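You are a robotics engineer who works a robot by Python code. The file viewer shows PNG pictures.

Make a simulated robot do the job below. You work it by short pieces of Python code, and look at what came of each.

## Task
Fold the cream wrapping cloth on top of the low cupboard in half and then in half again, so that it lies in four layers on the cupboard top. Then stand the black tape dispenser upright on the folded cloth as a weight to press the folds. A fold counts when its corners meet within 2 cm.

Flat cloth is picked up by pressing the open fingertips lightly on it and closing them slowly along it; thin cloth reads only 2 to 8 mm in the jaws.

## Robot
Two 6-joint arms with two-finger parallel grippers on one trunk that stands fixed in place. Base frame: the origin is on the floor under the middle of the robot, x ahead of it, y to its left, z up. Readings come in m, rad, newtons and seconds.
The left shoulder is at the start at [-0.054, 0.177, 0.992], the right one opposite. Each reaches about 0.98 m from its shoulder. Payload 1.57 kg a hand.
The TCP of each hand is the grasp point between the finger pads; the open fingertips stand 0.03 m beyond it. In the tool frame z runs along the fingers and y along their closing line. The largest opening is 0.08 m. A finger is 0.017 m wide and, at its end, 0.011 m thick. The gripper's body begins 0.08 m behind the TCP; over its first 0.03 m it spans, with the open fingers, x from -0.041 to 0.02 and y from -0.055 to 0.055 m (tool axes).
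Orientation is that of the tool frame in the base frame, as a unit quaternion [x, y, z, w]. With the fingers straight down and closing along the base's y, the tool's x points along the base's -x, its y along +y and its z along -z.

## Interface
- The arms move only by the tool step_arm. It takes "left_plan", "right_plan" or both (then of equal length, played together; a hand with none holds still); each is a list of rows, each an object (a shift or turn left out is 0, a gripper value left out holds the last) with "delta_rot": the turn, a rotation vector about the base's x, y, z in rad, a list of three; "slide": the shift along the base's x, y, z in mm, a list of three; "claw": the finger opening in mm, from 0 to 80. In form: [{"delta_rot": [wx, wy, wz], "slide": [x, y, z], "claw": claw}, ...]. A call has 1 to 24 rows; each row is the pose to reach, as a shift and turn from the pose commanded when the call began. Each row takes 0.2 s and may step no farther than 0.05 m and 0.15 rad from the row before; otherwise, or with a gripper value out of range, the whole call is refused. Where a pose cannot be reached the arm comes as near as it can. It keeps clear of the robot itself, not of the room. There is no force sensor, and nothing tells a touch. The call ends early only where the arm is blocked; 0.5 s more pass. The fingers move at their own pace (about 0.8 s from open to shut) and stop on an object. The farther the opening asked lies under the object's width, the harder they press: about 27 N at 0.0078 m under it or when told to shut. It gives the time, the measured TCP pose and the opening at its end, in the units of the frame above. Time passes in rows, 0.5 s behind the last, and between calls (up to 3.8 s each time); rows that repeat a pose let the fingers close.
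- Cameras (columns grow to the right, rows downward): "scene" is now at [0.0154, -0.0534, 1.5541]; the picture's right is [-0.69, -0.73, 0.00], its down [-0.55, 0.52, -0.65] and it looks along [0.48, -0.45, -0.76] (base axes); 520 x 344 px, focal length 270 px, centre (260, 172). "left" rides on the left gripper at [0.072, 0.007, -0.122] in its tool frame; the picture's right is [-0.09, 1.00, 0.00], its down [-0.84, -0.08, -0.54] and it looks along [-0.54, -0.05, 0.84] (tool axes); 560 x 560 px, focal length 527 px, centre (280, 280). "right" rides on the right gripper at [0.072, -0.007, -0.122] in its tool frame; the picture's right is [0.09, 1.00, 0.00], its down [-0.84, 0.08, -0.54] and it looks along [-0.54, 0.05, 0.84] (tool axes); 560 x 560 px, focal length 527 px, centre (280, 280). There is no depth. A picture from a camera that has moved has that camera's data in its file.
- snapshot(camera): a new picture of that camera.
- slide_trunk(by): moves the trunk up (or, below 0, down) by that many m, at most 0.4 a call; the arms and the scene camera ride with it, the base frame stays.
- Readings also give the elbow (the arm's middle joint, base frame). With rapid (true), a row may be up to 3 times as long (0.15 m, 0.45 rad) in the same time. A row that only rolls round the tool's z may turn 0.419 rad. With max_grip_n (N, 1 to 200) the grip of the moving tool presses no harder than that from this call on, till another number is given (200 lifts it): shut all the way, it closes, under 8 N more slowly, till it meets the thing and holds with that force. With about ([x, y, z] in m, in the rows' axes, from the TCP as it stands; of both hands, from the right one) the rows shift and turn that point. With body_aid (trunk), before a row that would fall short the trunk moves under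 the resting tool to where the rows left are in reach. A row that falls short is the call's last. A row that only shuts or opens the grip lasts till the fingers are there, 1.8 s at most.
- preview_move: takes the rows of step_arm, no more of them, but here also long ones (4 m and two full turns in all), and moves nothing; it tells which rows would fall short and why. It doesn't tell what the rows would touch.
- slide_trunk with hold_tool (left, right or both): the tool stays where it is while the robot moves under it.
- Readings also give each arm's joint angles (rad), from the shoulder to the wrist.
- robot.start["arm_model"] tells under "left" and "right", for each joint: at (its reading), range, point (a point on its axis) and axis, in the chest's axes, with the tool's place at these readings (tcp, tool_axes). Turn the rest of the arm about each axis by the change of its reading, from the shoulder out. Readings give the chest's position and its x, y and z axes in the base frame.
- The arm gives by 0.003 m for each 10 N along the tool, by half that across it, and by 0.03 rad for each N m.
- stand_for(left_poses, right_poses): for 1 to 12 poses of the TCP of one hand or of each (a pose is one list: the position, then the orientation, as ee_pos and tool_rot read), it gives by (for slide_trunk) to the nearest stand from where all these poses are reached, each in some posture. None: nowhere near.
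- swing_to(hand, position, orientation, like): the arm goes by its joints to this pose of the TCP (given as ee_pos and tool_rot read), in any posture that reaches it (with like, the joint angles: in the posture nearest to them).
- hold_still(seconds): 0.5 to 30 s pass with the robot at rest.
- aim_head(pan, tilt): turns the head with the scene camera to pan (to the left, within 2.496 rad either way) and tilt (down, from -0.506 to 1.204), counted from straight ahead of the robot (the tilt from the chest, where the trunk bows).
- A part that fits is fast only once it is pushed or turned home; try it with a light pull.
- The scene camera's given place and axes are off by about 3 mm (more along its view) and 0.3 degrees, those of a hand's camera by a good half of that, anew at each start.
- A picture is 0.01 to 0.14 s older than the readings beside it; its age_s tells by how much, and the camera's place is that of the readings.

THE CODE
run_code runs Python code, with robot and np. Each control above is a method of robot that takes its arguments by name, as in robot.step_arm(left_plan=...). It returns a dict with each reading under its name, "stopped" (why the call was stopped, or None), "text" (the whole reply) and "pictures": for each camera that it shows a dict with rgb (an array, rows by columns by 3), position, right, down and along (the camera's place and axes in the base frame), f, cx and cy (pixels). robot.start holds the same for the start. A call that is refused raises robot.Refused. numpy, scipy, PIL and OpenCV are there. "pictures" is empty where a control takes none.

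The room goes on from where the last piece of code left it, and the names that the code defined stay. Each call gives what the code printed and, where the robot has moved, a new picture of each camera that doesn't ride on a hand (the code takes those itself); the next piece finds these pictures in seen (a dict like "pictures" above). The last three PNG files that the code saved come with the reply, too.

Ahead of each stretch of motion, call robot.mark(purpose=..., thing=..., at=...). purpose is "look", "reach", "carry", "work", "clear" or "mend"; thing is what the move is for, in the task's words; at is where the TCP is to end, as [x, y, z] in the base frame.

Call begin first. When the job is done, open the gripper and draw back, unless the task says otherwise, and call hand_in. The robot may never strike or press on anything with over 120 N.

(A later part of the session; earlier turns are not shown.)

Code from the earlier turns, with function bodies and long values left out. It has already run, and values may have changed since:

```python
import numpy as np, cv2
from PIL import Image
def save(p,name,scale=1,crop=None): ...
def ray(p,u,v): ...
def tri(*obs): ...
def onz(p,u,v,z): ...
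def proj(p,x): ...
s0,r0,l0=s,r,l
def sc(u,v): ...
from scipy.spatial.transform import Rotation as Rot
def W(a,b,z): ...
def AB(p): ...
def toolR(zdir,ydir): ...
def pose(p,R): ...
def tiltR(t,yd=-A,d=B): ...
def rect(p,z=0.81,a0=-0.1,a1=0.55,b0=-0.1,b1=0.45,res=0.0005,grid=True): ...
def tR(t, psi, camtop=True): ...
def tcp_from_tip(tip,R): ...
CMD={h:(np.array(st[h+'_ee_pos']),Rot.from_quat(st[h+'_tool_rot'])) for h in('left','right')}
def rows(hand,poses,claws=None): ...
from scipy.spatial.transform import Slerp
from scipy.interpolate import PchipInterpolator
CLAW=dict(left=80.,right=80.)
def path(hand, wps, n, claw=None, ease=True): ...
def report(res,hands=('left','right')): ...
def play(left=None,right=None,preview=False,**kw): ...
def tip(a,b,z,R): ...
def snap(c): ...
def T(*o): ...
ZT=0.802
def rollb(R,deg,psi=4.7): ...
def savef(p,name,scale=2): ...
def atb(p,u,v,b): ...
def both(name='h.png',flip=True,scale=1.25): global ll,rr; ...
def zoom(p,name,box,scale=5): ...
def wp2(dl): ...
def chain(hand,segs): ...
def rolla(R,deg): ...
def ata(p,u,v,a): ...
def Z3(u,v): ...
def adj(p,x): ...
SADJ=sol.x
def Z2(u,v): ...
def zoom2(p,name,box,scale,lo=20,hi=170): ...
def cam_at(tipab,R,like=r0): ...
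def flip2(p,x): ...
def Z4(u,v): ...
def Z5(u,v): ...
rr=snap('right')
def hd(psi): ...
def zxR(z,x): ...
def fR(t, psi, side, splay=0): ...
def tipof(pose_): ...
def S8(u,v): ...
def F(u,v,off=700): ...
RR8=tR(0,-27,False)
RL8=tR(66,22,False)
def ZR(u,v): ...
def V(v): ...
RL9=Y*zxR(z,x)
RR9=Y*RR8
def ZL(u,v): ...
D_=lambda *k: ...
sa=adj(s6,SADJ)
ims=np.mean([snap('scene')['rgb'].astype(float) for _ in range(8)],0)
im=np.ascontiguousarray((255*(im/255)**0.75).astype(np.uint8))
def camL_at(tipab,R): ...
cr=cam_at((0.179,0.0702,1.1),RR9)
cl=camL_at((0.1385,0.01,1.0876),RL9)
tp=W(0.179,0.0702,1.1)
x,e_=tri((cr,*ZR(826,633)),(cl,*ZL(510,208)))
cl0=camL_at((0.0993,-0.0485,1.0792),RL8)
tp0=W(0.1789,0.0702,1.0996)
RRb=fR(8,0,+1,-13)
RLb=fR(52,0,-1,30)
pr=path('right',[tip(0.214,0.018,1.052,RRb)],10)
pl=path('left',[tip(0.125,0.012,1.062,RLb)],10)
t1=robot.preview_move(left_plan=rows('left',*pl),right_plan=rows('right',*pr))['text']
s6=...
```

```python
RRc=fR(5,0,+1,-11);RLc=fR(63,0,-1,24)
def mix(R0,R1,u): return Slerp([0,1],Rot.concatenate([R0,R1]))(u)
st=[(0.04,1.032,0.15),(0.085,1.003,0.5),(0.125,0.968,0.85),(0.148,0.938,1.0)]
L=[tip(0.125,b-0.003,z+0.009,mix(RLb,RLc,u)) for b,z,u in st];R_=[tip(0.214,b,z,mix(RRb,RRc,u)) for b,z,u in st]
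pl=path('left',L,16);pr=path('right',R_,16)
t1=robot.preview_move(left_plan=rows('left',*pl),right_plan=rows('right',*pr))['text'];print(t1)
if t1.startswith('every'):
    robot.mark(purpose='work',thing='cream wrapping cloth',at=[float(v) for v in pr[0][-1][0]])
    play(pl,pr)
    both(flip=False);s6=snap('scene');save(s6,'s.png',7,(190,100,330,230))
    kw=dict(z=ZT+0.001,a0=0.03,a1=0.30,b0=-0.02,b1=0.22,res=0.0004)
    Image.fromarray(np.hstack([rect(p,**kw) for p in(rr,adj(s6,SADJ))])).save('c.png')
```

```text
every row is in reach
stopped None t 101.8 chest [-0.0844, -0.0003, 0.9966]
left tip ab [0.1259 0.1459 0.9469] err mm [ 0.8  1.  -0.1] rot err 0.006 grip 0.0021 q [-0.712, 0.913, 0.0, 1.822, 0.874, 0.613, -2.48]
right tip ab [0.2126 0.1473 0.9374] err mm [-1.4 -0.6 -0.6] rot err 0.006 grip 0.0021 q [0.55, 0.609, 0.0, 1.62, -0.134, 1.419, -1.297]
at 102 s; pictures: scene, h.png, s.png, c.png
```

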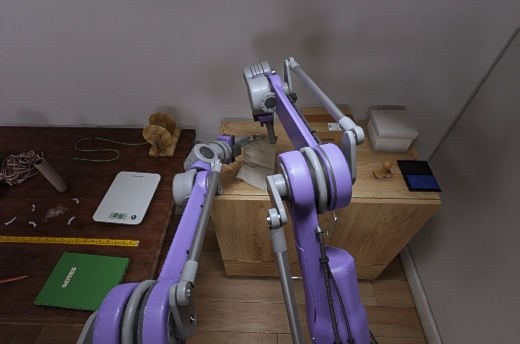

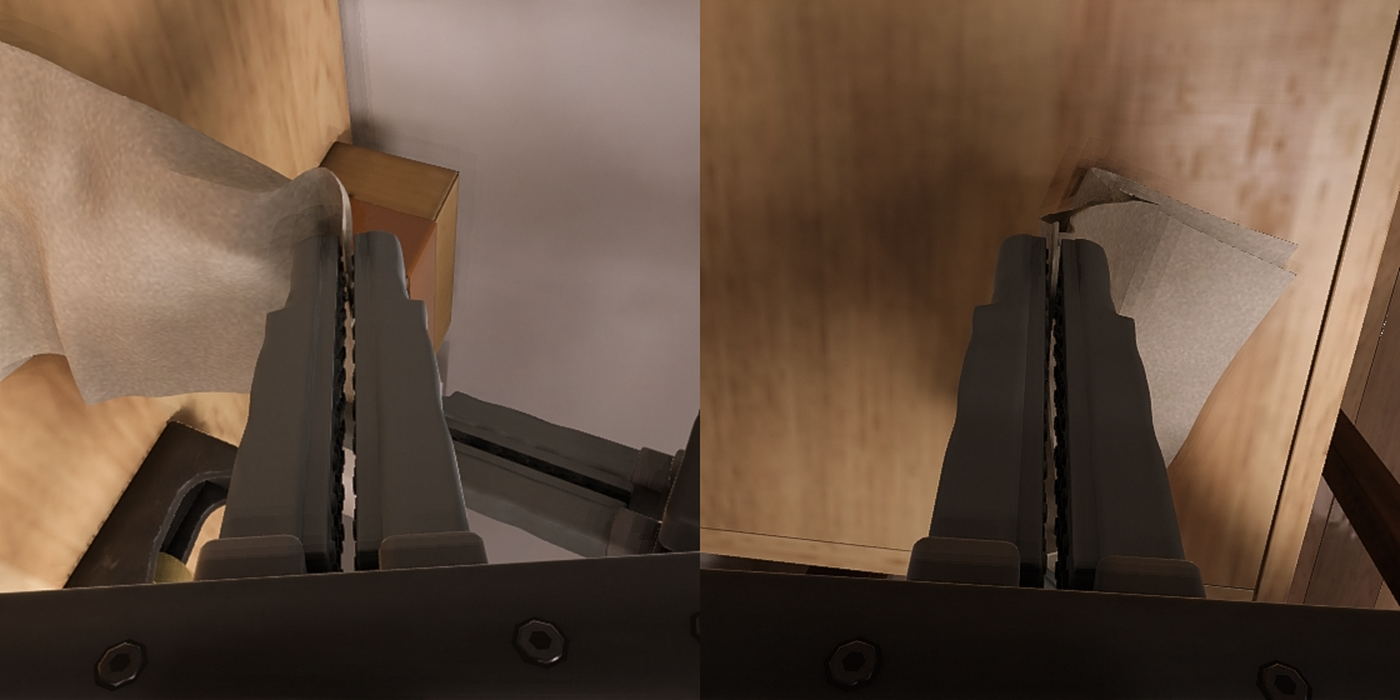

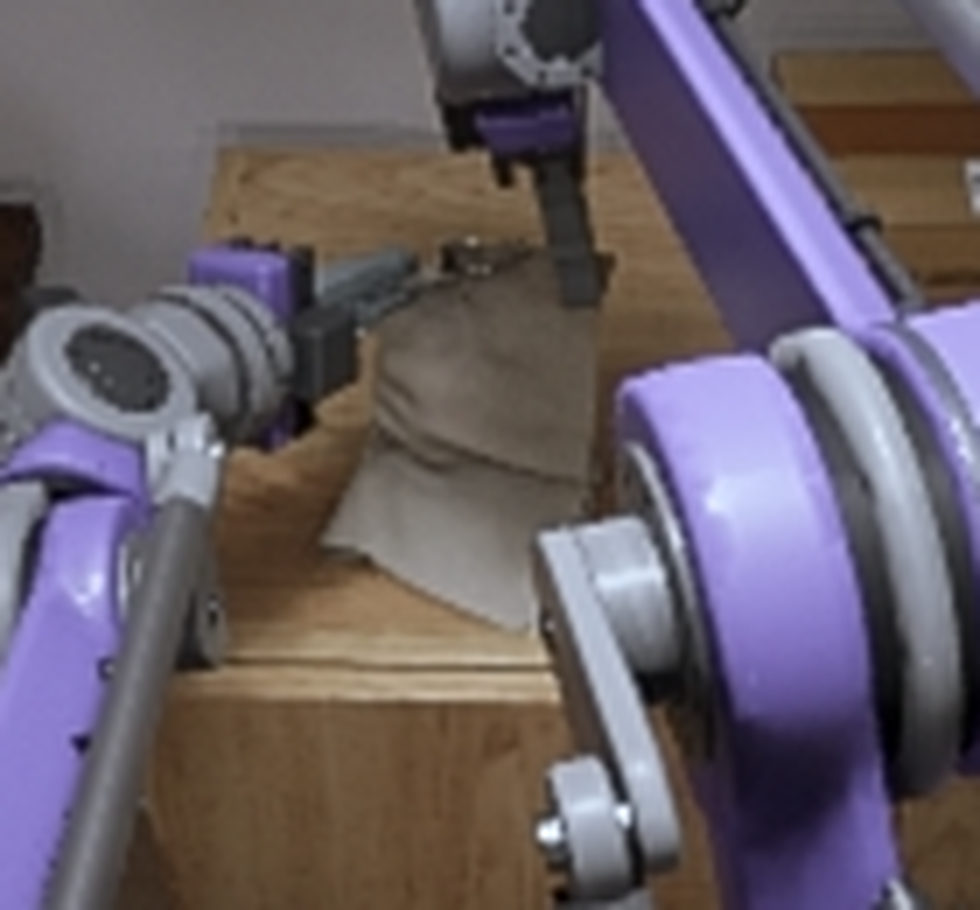

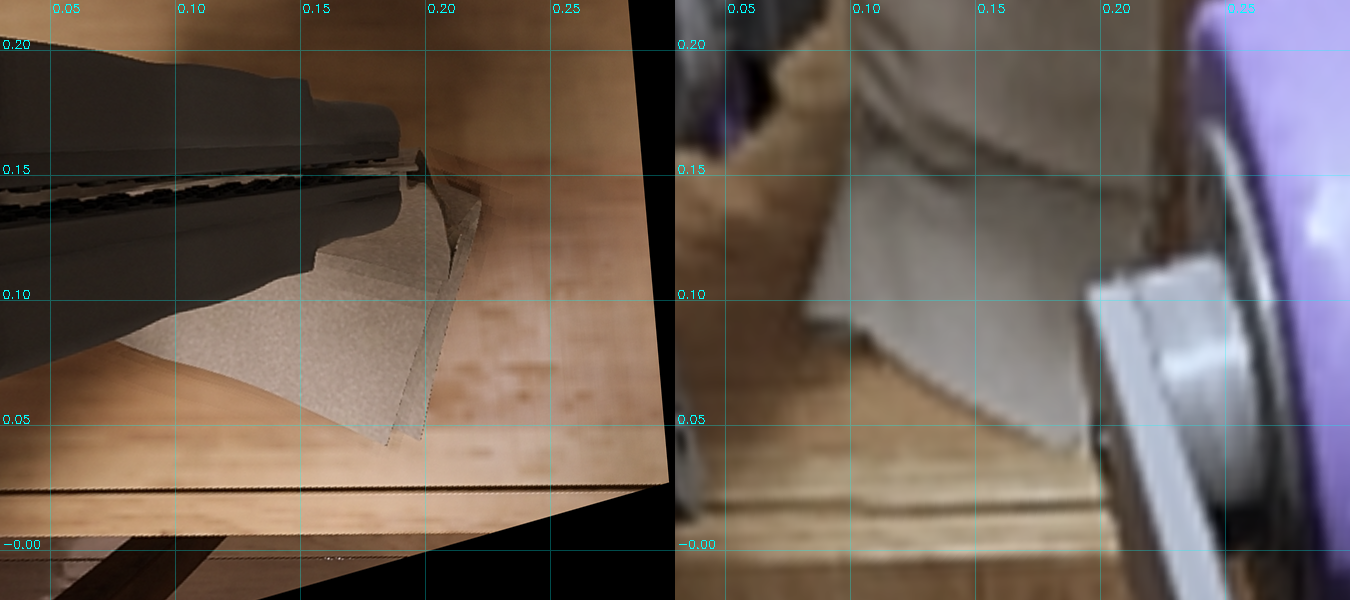

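```python
RRd=fR(12,19,+1,-5);RLd=fR(70,19,-1,6)
pl=path('left',[tip(0.133,0.175,0.932,mix(RLc,RLd,0.7)),tip(0.138,0.187,0.912,RLd)],8)
pr=path('right',[tip(0.219,0.156,0.922,mix(RRc,RRd,0.7)),tip(0.222,0.159,0.904,RRd)],8)
t1=robot.preview_move(left_plan=rows('left',*pl),right_plan=rows('right',*pr))['text'];print(t1)
for t_,sp in((45,-8),(40,0)):
    t2=robot.preview_move(left_plan=rows('left',[pl[0][-1],tip(0.105,0.096,0.82,fR(55,19,-1,25))]),right_plan=rows('right',[pr[0][-1],tip(0.192,0.075,0.82,fR(t_,19,1,sp))]))['text'];print(t2)
if t1.startswith('every'):
    robot.mark(purpose='work',thing='cream wrapping cloth',at=[float(v) for v in pr[0][-1][0]])
    play(pl,pr)
    both(flip=False);s6=snap('scene');save(s6,'s.png',7,(190,100,330,230))
    Image.fromarray(np.hstack([rect(p,**kw) for p in(rr,adj(s6,SADJ))])).save('c.png')
```

```text
every row is in reach
every row is in reach
every row is in reach
stopped None t 103.9 chest [-0.0843, -0.0005, 0.9965]
left tip ab [0.1406 0.1883 0.9117] err mm [ 2.3  1.4 -0.3] rot err 0.013 grip 0.0021 q [-0.73, 1.107, 0.0, 1.803, 0.976, 0.552, -2.71]
right tip ab [0.2206 0.1596 0.9021] err mm [-1.4  0.7 -1.9] rot err 0.005 grip 0.0021 q [0.571, 0.593, 0.0, 1.749, -0.113, 1.325, -0.977]
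at 104 s; pictures: scene, h.png, s.png, c.png
```

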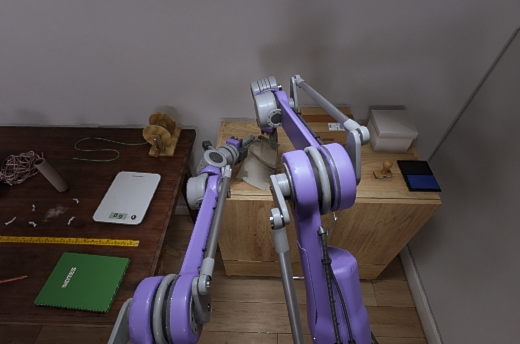

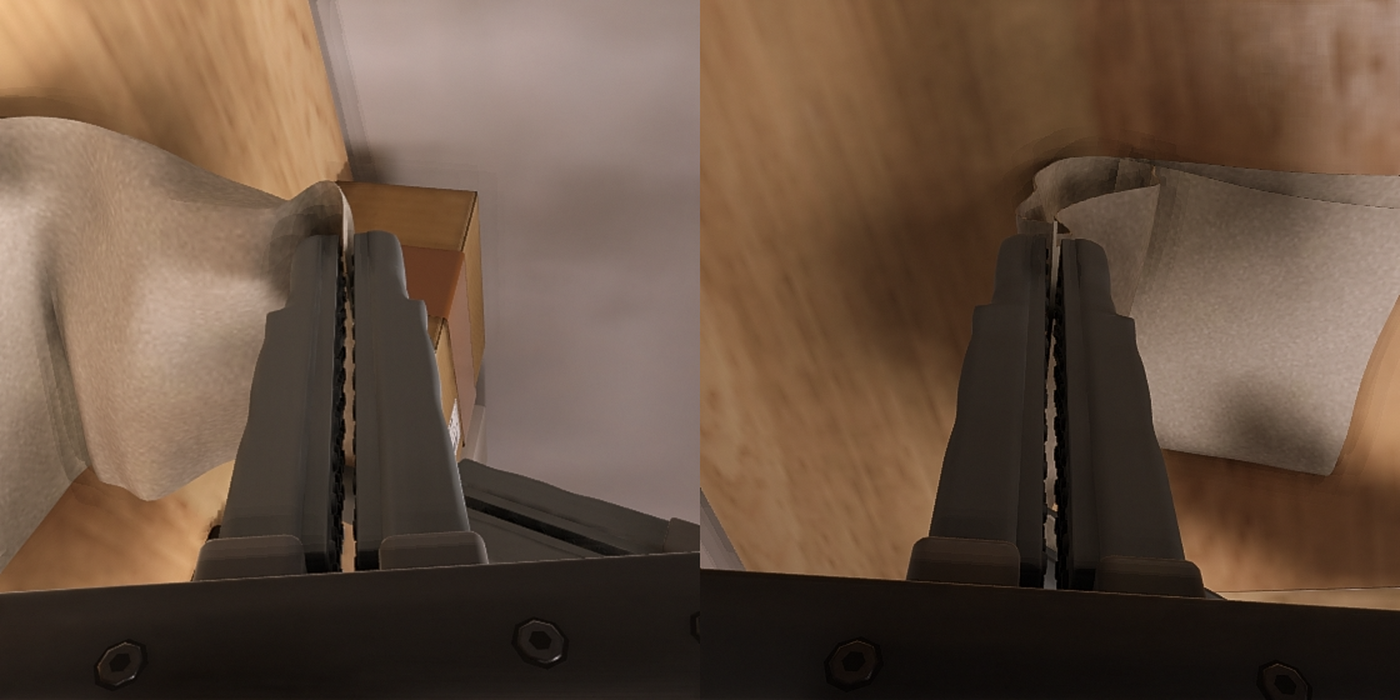

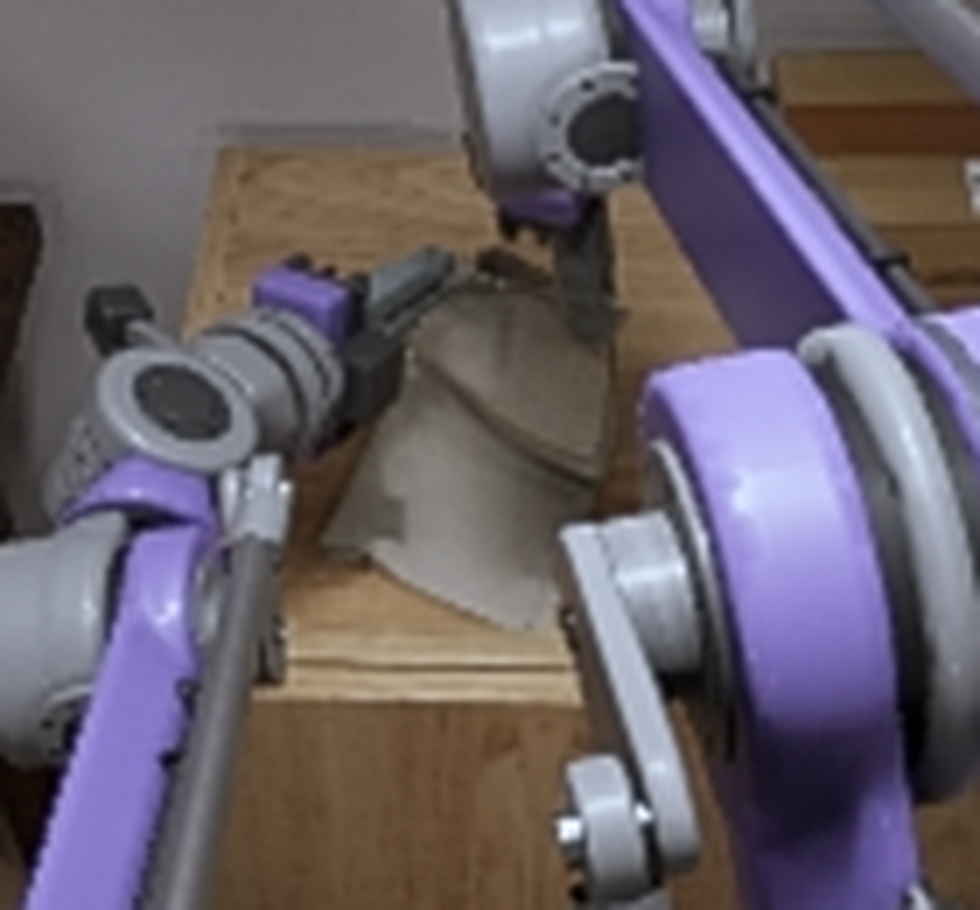

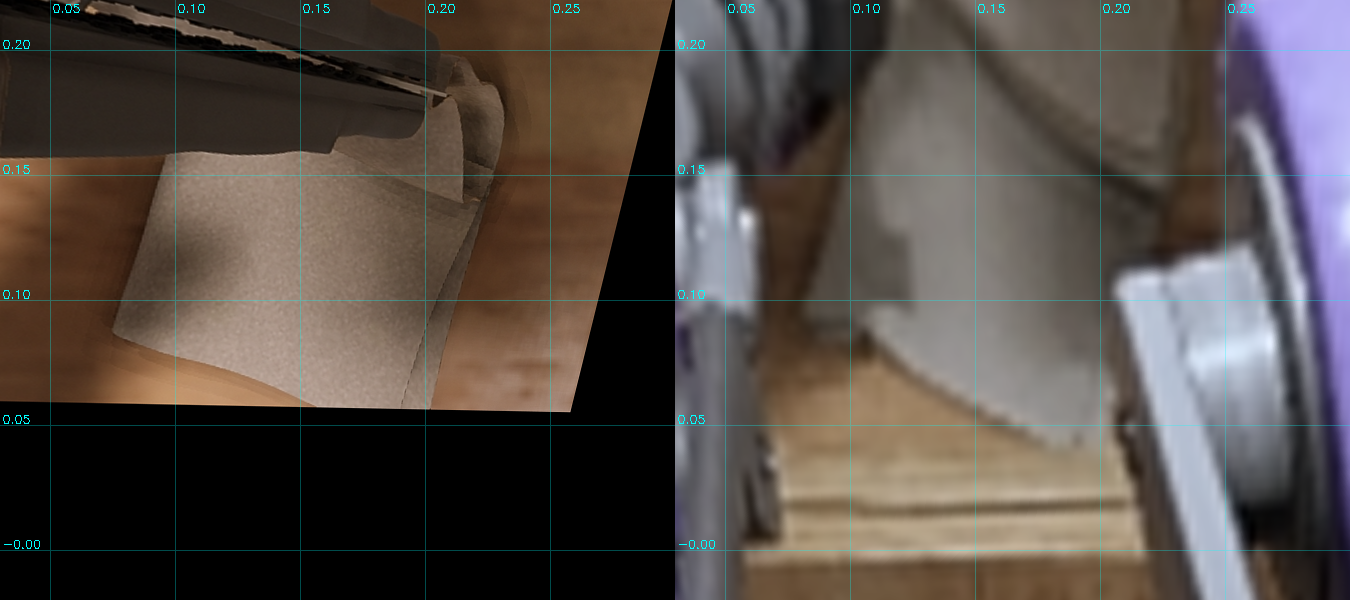

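```python
u_=np.array([np.sin(np.radians(19)),np.cos(np.radians(19))]);v_=np.array([u_[1],-u_[0]]);M=np.array([0.1915,0.043])
RRe=fR(42,19,+1,-8);RLe=fR(55,19,-1,25)
def pair(s,H,k,dv=0.0):
    r_=M+s*u_+(dv-0.010)*v_;l_=r_-0.088*v_-0.0085*k*u_
    return tip(*l_,ZT+H+0.008*(1-k),mix(RLd,RLe,k)),tip(*r_,ZT+H,mix(RRd,RRe,k))
wl,wr=zip(pair(0.097,0.092,0.3),pair(0.066,0.069,0.7),pair(0.043,0.042,1.0))
pl=path('left',list(wl),12);pr=path('right',list(wr),12)
t1=robot.preview_move(left_plan=rows('left',*pl),right_plan=rows('right',*pr))['text'];print(t1)
if t1.startswith('every'):
    robot.mark(purpose='work',thing='cream wrapping cloth',at=[float(v) for v in pair(0.031,0.016,1)[1][0]])
    play(pl,pr)
    both(flip=False);s6=snap('scene');save(s6,'s.png',7,(190,100,330,230))
    Image.fromarray(np.hstack([rect(p,**kw) for p in(ll,rr)])).save('c.png')
```

```text
every row is in reach
stopped None t 106.9 chest [-0.0843, -0.0004, 0.9966]
left tip ab [0.1115 0.1067 0.8441] err mm [ 1.4 -0.8  0.1] rot err 0.004 grip 0.0021 q [-0.606, 1.143, 0.0, 1.819, 0.927, 1.056, -2.66]
right tip ab [0.1952 0.0858 0.8438] err mm [-1.  -1.1 -0.2] rot err 0.004 grip 0.0021 q [0.314, 0.431, 0.0, 2.302, -0.658, 1.103, -0.487]
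at 107 s; pictures: scene, h.png, s.png, c.png
```

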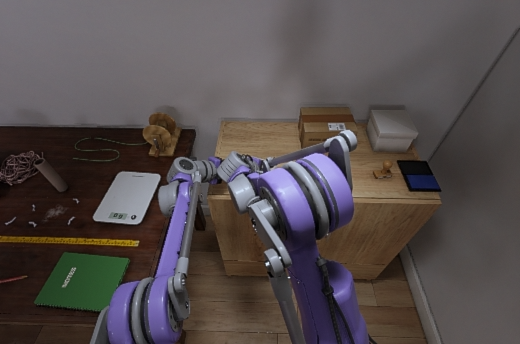

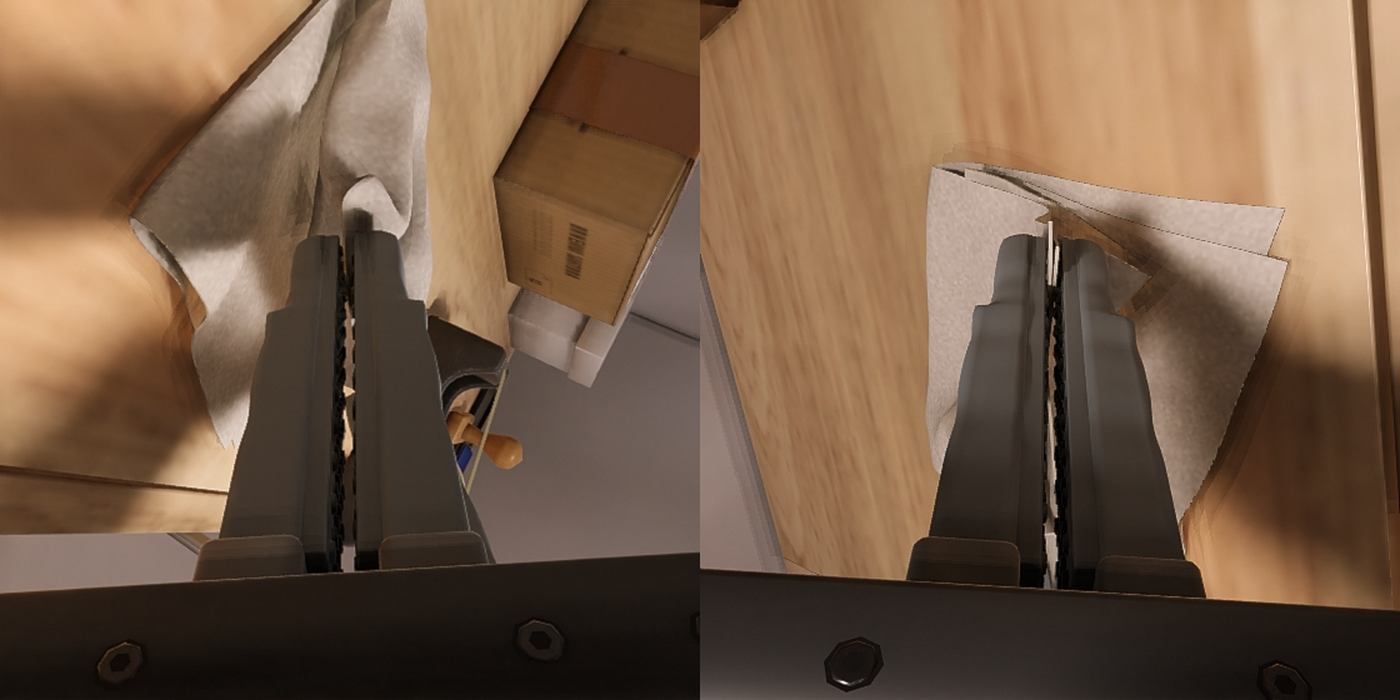

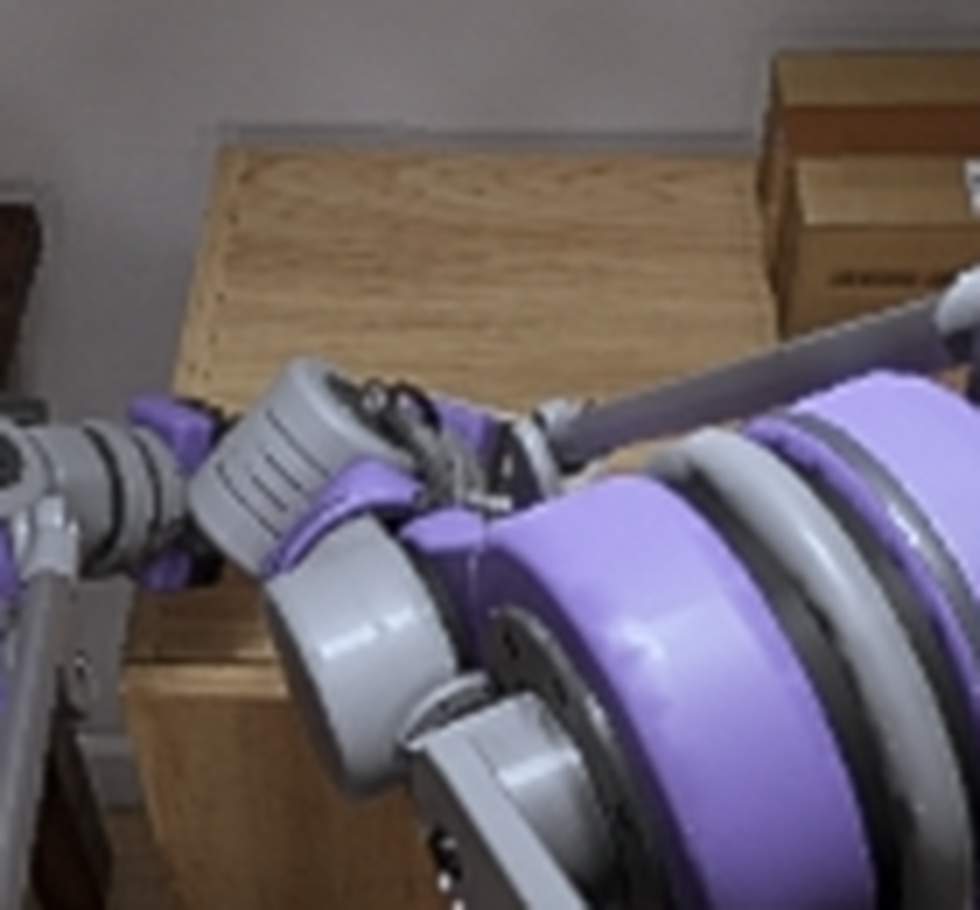

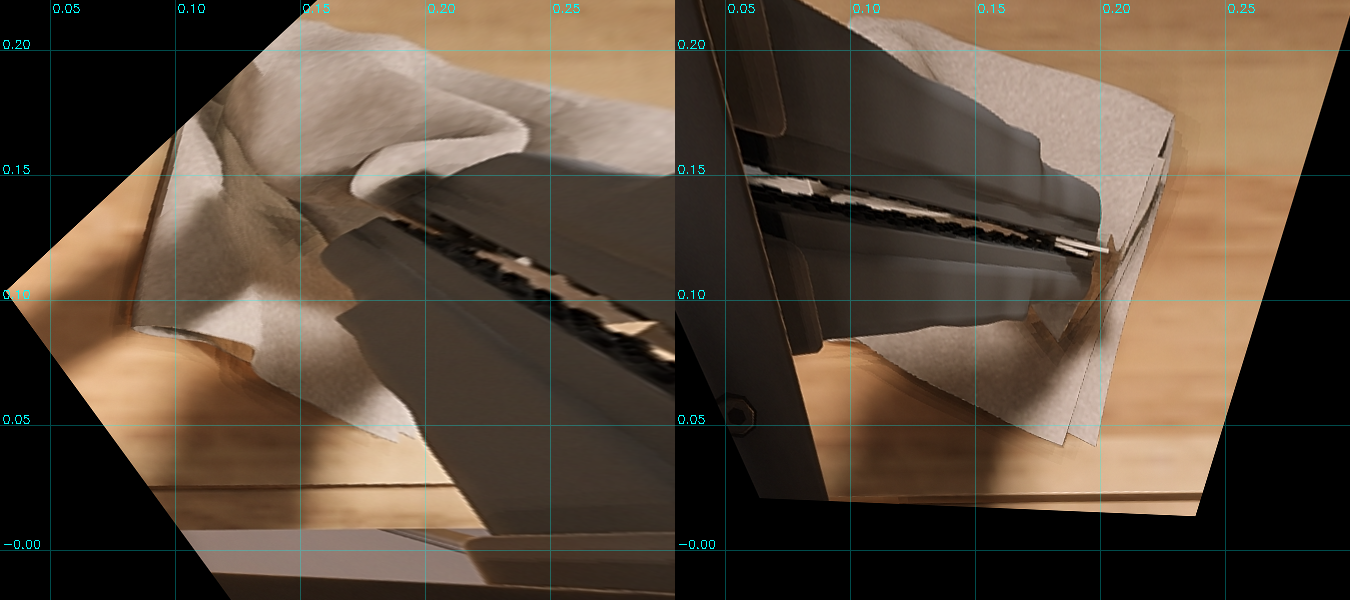

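```python
save(rr,'a.png',4,(170,110,490,330));save(ll,'b.png',3,(80,0,380,380))
```

```text
at 107 s; pictures: a.png, b.png
```

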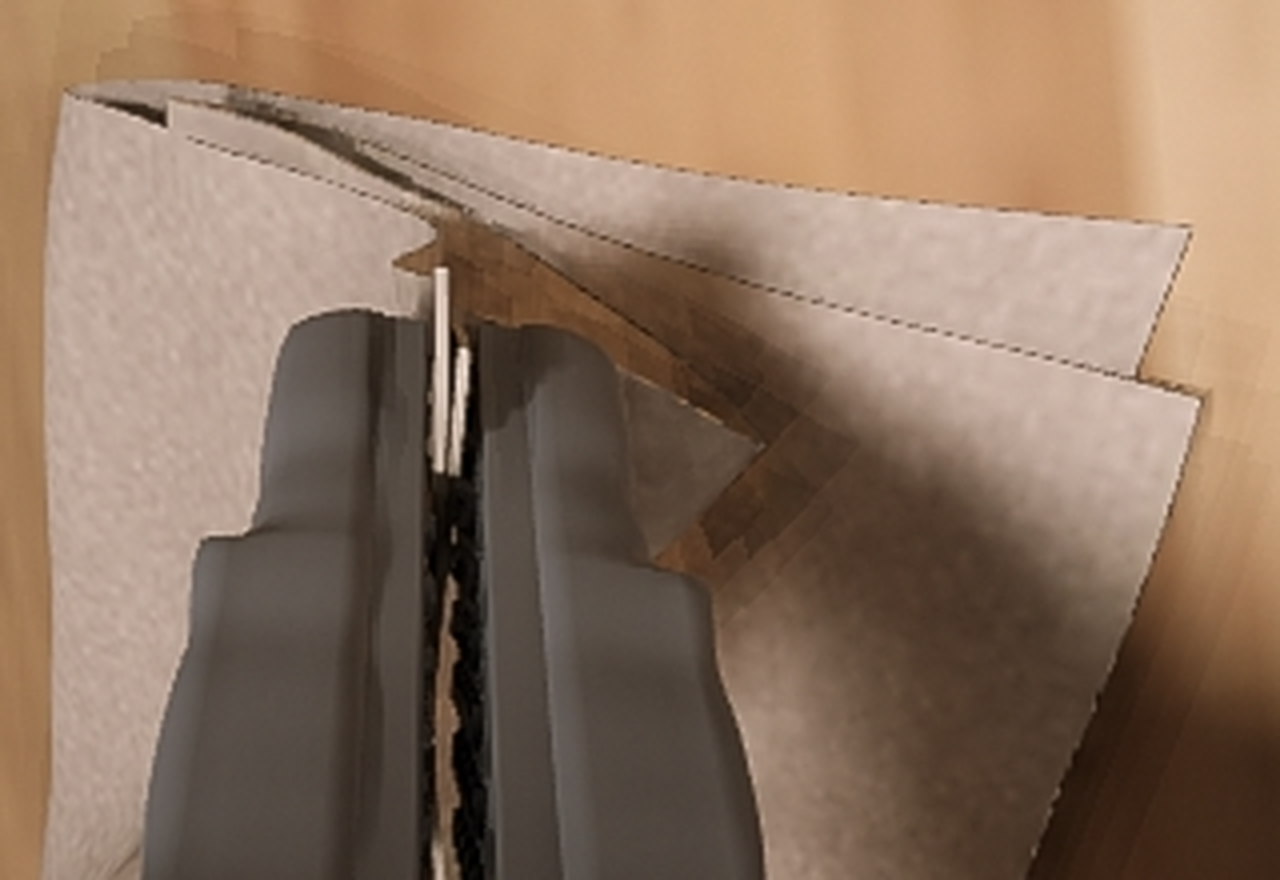

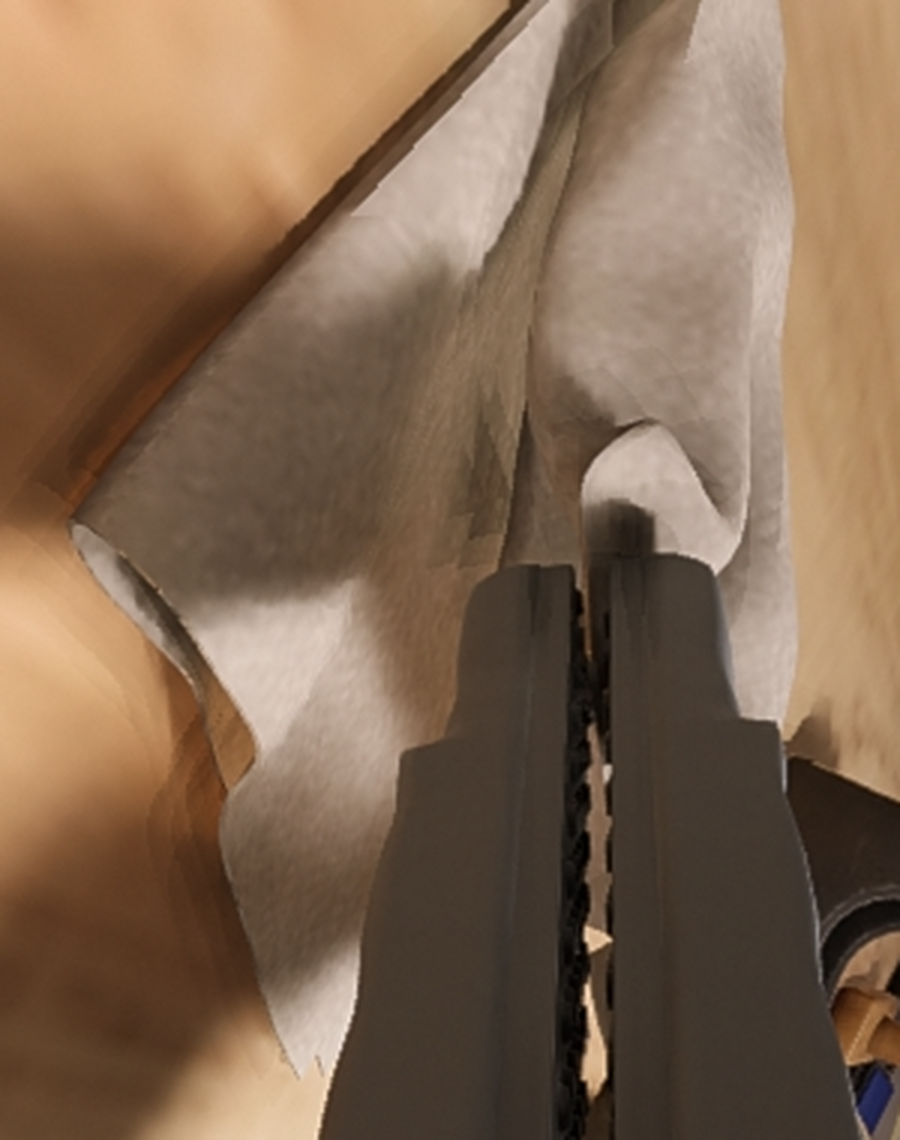

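```python
def LP(s,H,R,dv=-0.096): q=M+s*u_+dv*v_;return tip(*q,ZT+H,R)
def RP(s,H,R,dv=-0.009): q=M+s*u_+dv*v_;return tip(*q,ZT+H,R)
for s_ in(0.14,0.15,0.16):
  for t_,psi in((75,10),(82,10),(82,0),(82,19)):
    R=fR(t_,psi,-1,0)
    L=[LP(0.09,0.11,fR(65,19,-1,10)),LP(s_,0.105,R),LP(s_,0.078,R)]
    R_=[RP(0.10,0.105,RRd),RP(s_+0.015,0.095,RRd),RP(s_+0.018,0.06,RRd)]
    print(s_,t_,psi,AB(tipof(L[-1])).round(3),robot.preview_move(left_plan=rows('left',L),right_plan=rows('right',R_))['text'][:130])
```

```text
0.14 75 10 [0.146 0.207 0.88 ] every row is in reach
0.14 82 10 [0.146 0.207 0.88 ] every row is in reach
0.14 82 0 [0.146 0.207 0.88 ] left hand would fall short: row 2 (row 2: the arm can't take that pose from this posture; short by 0.007 m and 0.07 rad; the last 
0.14 82 19 [0.146 0.207 0.88 ] every row is in reach
0.15 75 10 [0.15  0.216 0.88 ] every row is in reach
0.15 82 10 [0.15  0.216 0.88 ] every row is in reach
0.15 82 0 [0.15  0.216 0.88 ] left hand would fall short: row 2 (row 2: the arm can't take that pose from this posture; short by 0.008 m and 0.07 rad; the last 
0.15 82 19 [0.15  0.216 0.88 ] every row is in reach
0.16 75 10 [0.153 0.226 0.88 ] every row is in reach
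0.16 82 10 [0.153 0.226 0.88 ] every row is in reach
0.16 82 0 [0.153 0.226 0.88 ] left hand would fall short: row 2 (row 2: the arm can't take that pose from this posture; short by 0.009 m and 0.07 rad; the last 
0.16 82 19 [0.153 0.226 0.88 ] every row is in reach
at 107 s; pictures: scene
```

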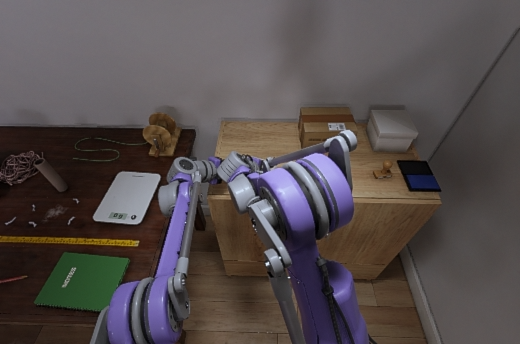

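```python
RLf=fR(74,17,-1,2);RRf=fR(10,19,+1,-5)
wl=[LP(0.064,0.088,mix(RLe,RLf,0.3)),LP(0.103,0.117,mix(RLe,RLf,0.6)),LP(0.138,0.117,mix(RLe,RLf,0.9)),LP(0.160,0.096,RLf),LP(0.163,0.068,RLf)]
wr=[RP(0.07,0.085,mix(RRe,RRf,0.4)),RP(0.11,0.112,mix(RRe,RRf,0.8)),RP(0.15,0.111,RRf),RP(0.178,0.088,RRf),RP(0.183,0.062,RRf)]
pl=path('left',wl,18);pr=path('right',wr,18)
print(np.round([np.linalg.norm(tipof(a)-tipof(b)) for a,b in zip(pl[0],pr[0])],3))
t1=robot.preview_move(left_plan=rows('left',*pl),right_plan=rows('right',*pr))['text'];print(t1)
if t1.startswith('every') and max(np.linalg.norm(tipof(a)-tipof(b)) for a,b in zip(pl[0],pr[0]))<0.092:
    robot.mark(purpose='mend',thing='cream wrapping cloth',at=[float(v) for v in pr[0][-1][0]])
    play(pl,pr)
    both(flip=False);s6=snap('scene');save(s6,'s.png',7,(190,100,330,230))
    kw=dict(z=ZT+0.001,a0=0.03,a1=0.30,b0=-0.0,b1=0.27,res=0.0004)
    Image.fromarray(np.hstack([rect(p,**kw) for p in(rr,adj(s6,SADJ))])).save('c.png')
```

```text
[0.088 0.088 0.088 0.087 0.087 0.087 0.088 0.088 0.088 0.087 0.087 0.087
 0.087 0.088 0.089 0.089 0.089 0.089]
every row is in reach
stopped None t 111.0 chest [-0.0843, -0.0004, 0.9966]
left tip ab [0.1548 0.2278 0.8712] err mm [ 0.7 -0.5  1.1] rot err 0.008 grip 0.0021 q [-0.775, 1.337, 0.0, 1.752, 0.969, 0.387, -2.695]
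right tip ab [0.2406 0.2171 0.8638] err mm [-2.  -1.8 -0.2] rot err 0.001 grip 0.0021 q [0.623, 0.833, 0.0, 1.682, -0.079, 1.347, -1.038]
at 111 s; pictures: scene, h.png, s.png, c.png
```

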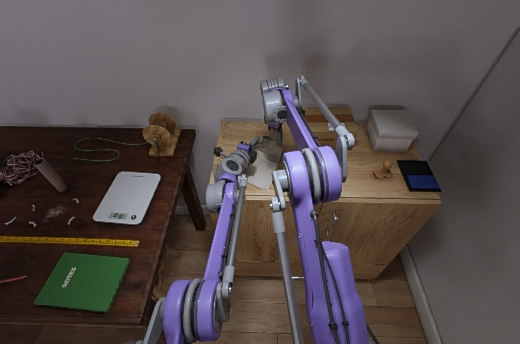

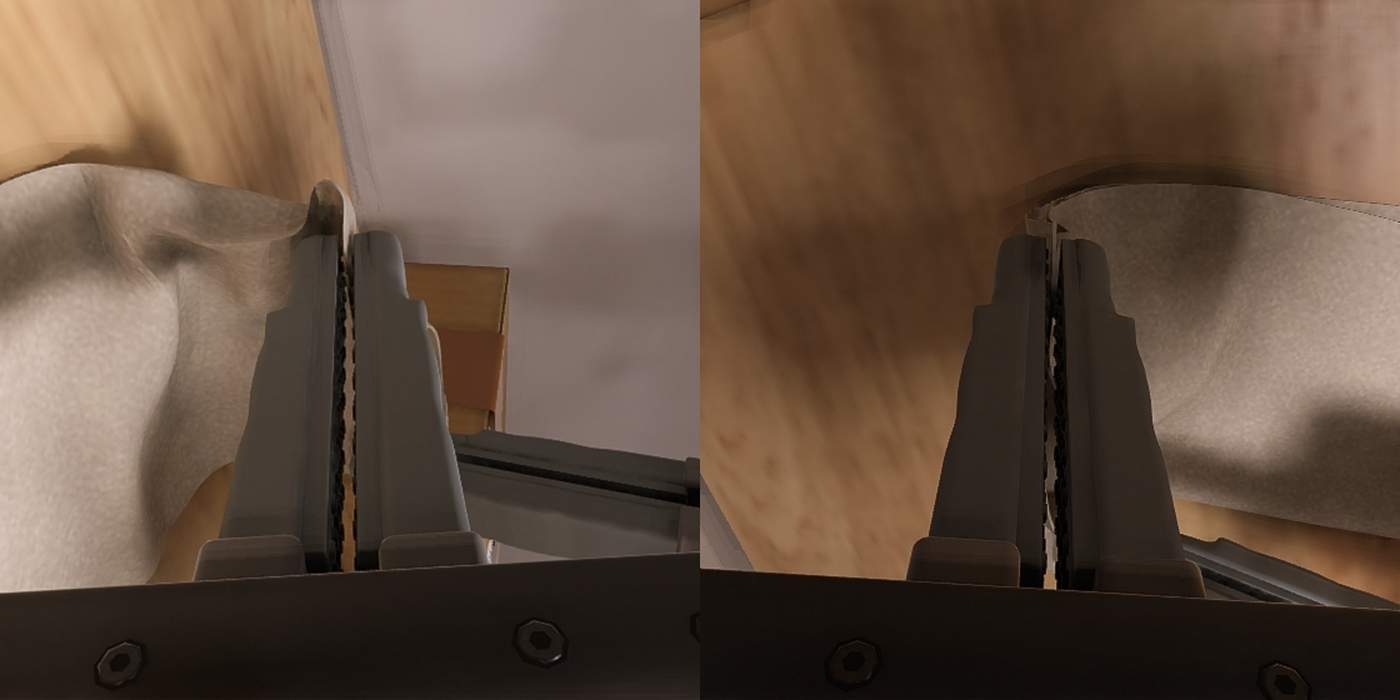

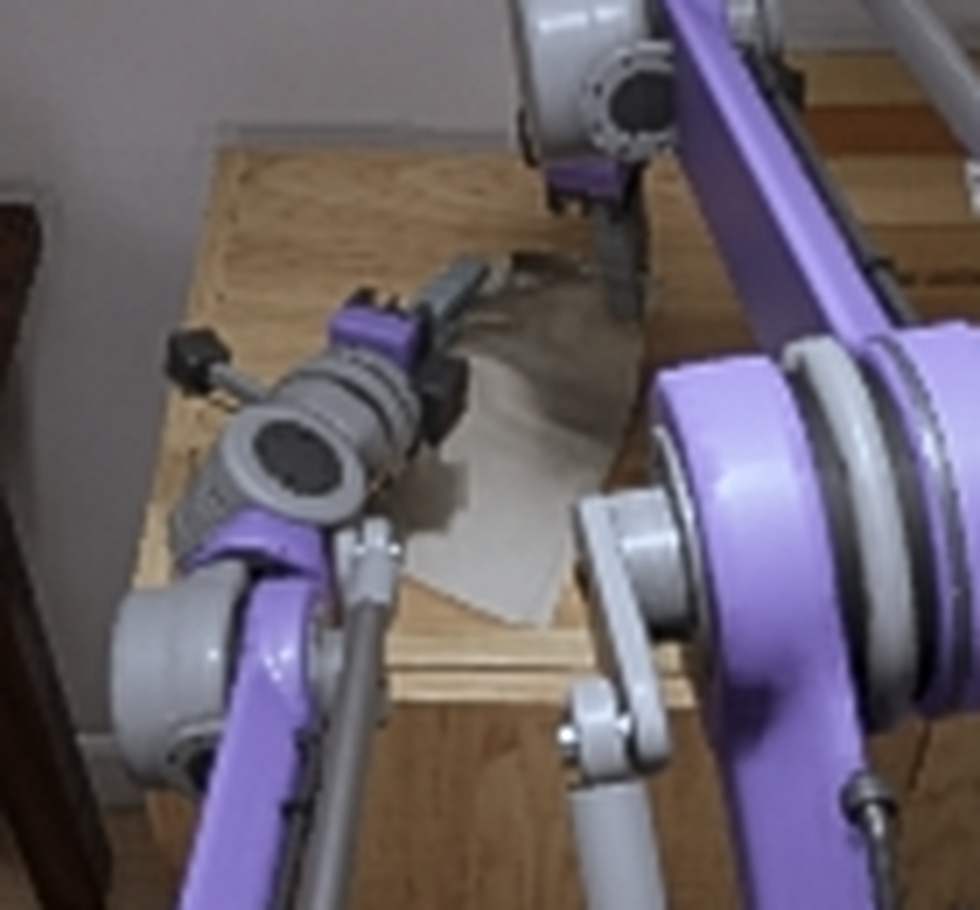

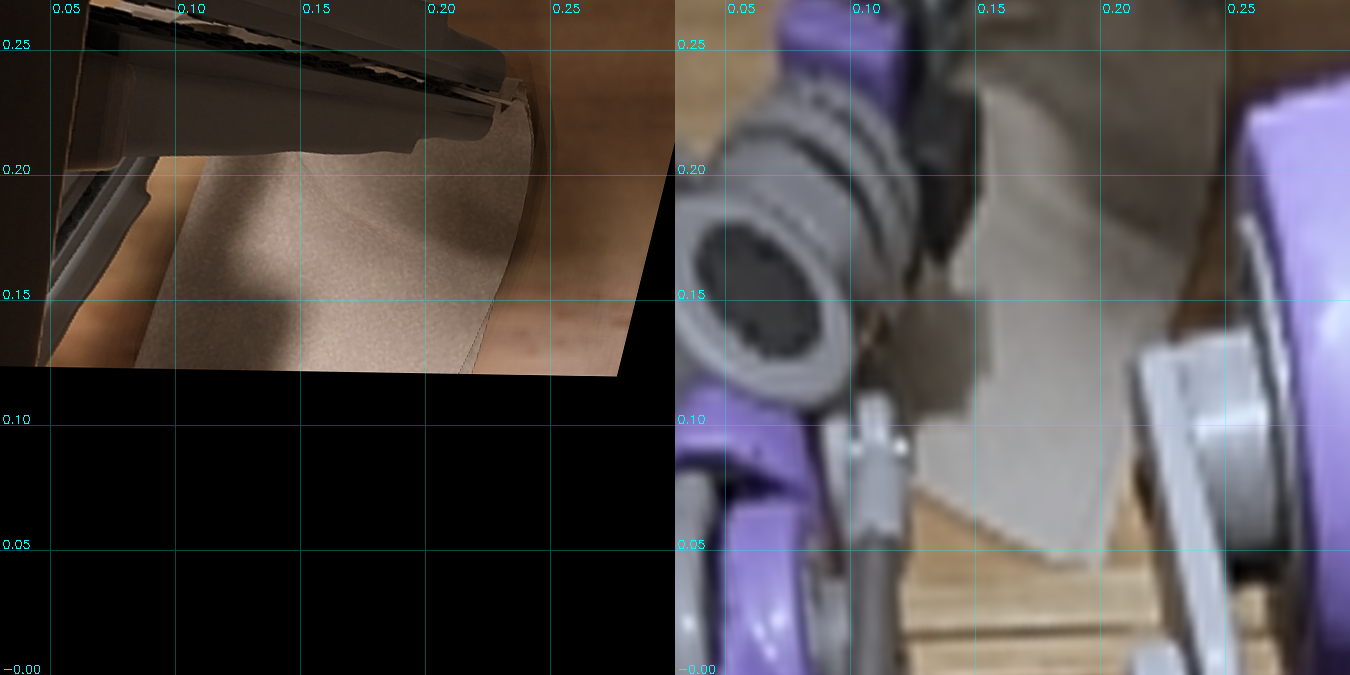

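```python
sc=snap('scene'); save(sc,'s.png',2)
both()
print(CMD,CLAW)
```

```text
{'left': (array([ 0.56698541, -0.5356482 ,  0.87826386]), Rotation.from_matrix(array([[ 0.90197893,  0.12726167,  0.41259965],
                            [ 0.43167287, -0.24449206, -0.86826388],
                            [-0.00961937,  0.9612638 , -0.2754621 ]]))), 'right': (array([ 0.50957041, -0.61139113,  0.89343178]), Rotation.from_matrix(array([[-0.90568355, -0.42393355, -0.00420062],
                            [-0.41517446,  0.88888974, -0.19366259],
                            [ 0.08583396, -0.17365304, -0.9810592 ]])))} {'left': np.float64(0.0), 'right': np.float64(0.0)}
at 111 s; pictures: s.png, h.png
```

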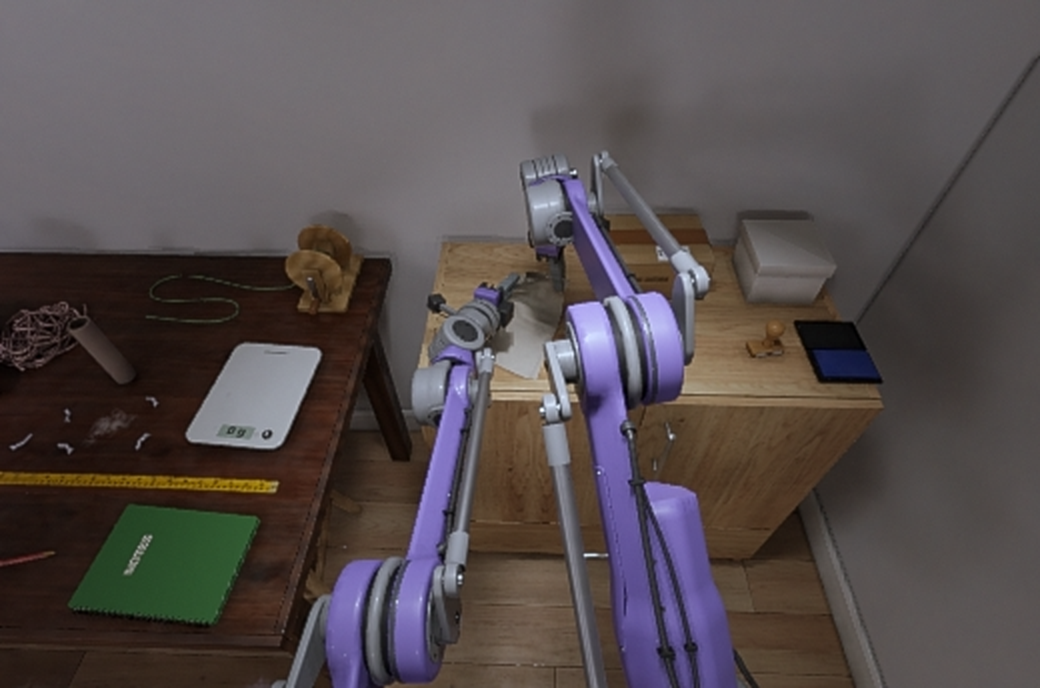

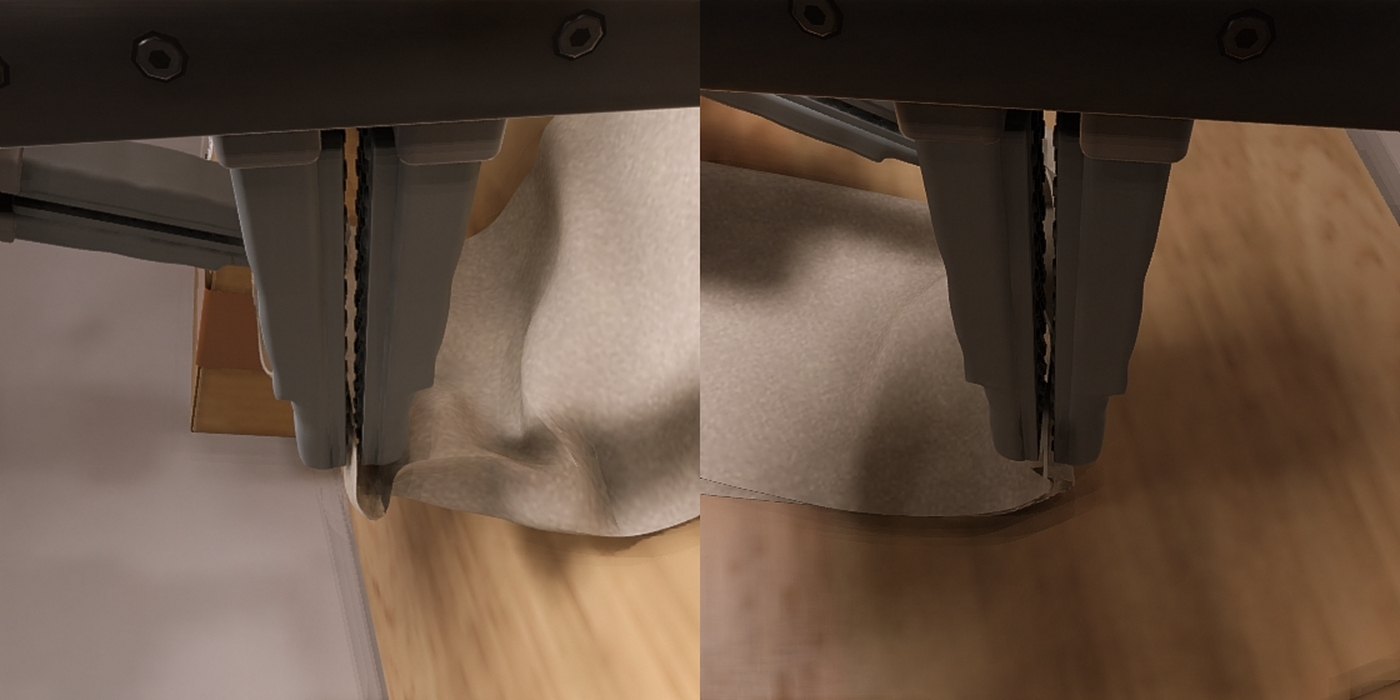

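```python
wl=[LP(0.150,0.058,mix(RLf,RLe,0.15),-0.0965),LP(0.119,0.053,mix(RLf,RLe,0.4),-0.097),LP(0.081,0.045,mix(RLf,RLe,0.7),-0.0975),LP(0.0445,0.031,RLe,-0.098)]
wr=[RP(0.165,0.055,mix(RRf,RRe,0.25),-0.009),RP(0.130,0.051,mix(RRf,RRe,0.55),-0.0095),RP(0.090,0.044,mix(RRf,RRe,0.85),-0.010),RP(0.053,0.031,RRe,-0.010)]
def sync(wl,wr,n):
    # common parameter for both hands
    out=[]
    pr=np.array([tipof(CMD['right'])]+[tipof(w) for w in wr]);seg=np.linalg.norm(np.diff(pr,axis=0),axis=1)
    k=np.r_[0,np.cumsum(seg)]/seg.sum();k[-1]=1
    u=np.arange(1,n+1)/n;u=np.clip(0.5*u+0.5*(3*u**2-2*u**3),0,1)
    for h,w in(('left',wl),('right',wr)):
        t=np.array([tipof(CMD[h])]+[tipof(x) for x in w]);Rs=Slerp(k,Rot.concatenate([CMD[h][1]]+[x[1] for x in w]))(u)
        P=PchipInterpolator(k,t)(u)
        out.append(([tip(*P[i],Rs[i]) for i in range(n)],None))
    return out
print(tipof(CMD['right']))
pl,pr=sync(wl,wr,18)
for a,b in zip(pl[0],pr[0]): print(np.round(tipof(a),4),np.round(tipof(b),4),round(np.linalg.norm(np.array(tipof(a))-np.array(tipof(b))),4))
play(pl,pr,preview=True)
```

```text
[ 0.50944439 -0.617201    0.864     ]
[-0.2755 -0.2974  0.8672] [-0.2633 -0.2092  0.8621] 0.0893
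[-0.2722 -0.2988  0.8639] [-0.2585 -0.2109  0.8598] 0.0891
[-0.2681 -0.3005  0.8609] [-0.2529 -0.2129  0.8577] 0.0889
[-0.2629 -0.3025  0.8591] [-0.2464 -0.2154  0.8563] 0.0888
[-0.2567 -0.3049  0.8579] [-0.239  -0.2181  0.8553] 0.0886
[-0.2496 -0.3076  0.8569] [-0.2311 -0.2212  0.8545] 0.0884
[-0.2419 -0.3105  0.8558] [-0.2228 -0.2244  0.8537] 0.0883
[-0.2341 -0.3135  0.8544] [-0.2143 -0.2276  0.8525] 0.0882
[-0.226  -0.3166  0.8529] [-0.2056 -0.2309  0.8512] 0.0881
[-0.2179 -0.3197  0.8511] [-0.197  -0.2342  0.8497] 0.088
[-0.2097 -0.3227  0.8492] [-0.1886 -0.2373  0.848 ] 0.088
[-0.2019 -0.3257  0.8472] [-0.1805 -0.2404  0.8461] 0.088
[-0.1945 -0.3285  0.8448] [-0.1728 -0.2432  0.844 ] 0.088
[-0.1876 -0.3311  0.8422] [-0.1658 -0.2458  0.8416] 0.0881
[-0.1813 -0.3335  0.8396] [-0.1593 -0.2481  0.8392] 0.0882
[-0.1758 -0.3356  0.8371] [-0.1537 -0.2502  0.8369] 0.0882
[-0.171  -0.3374  0.8349] [-0.1489 -0.2519  0.8347] 0.0883
[-0.1673 -0.3388  0.833 ] [-0.1452 -0.2532  0.833 ] 0.0884
left hand would fall short: row 1, 2, 3, 4, 5, 6, 7, 8, 9, 10, 11, 12, 13, 14, 15, 16, 17, 18 (row 1: the arm would meet the other arm; short by 0.48 m and 0.017 rad; no clear posture reaches the last pose from here; with body_aid the robot looks for a place from which the rows are in reach)
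right hand would fall short: row 1, 2, 3, 4, 5, 6, 7, 8, 9, 10, 11, 12, 13, 14, 15, 16, 17, 18 (row 1: the arm would meet the robot's body; short by 0.446 m and 0.017 rad; no clear posture reaches the last pose from here; with body_aid the robot looks for a place from which the rows are in reach)
at 111 s; pictures: scene
```

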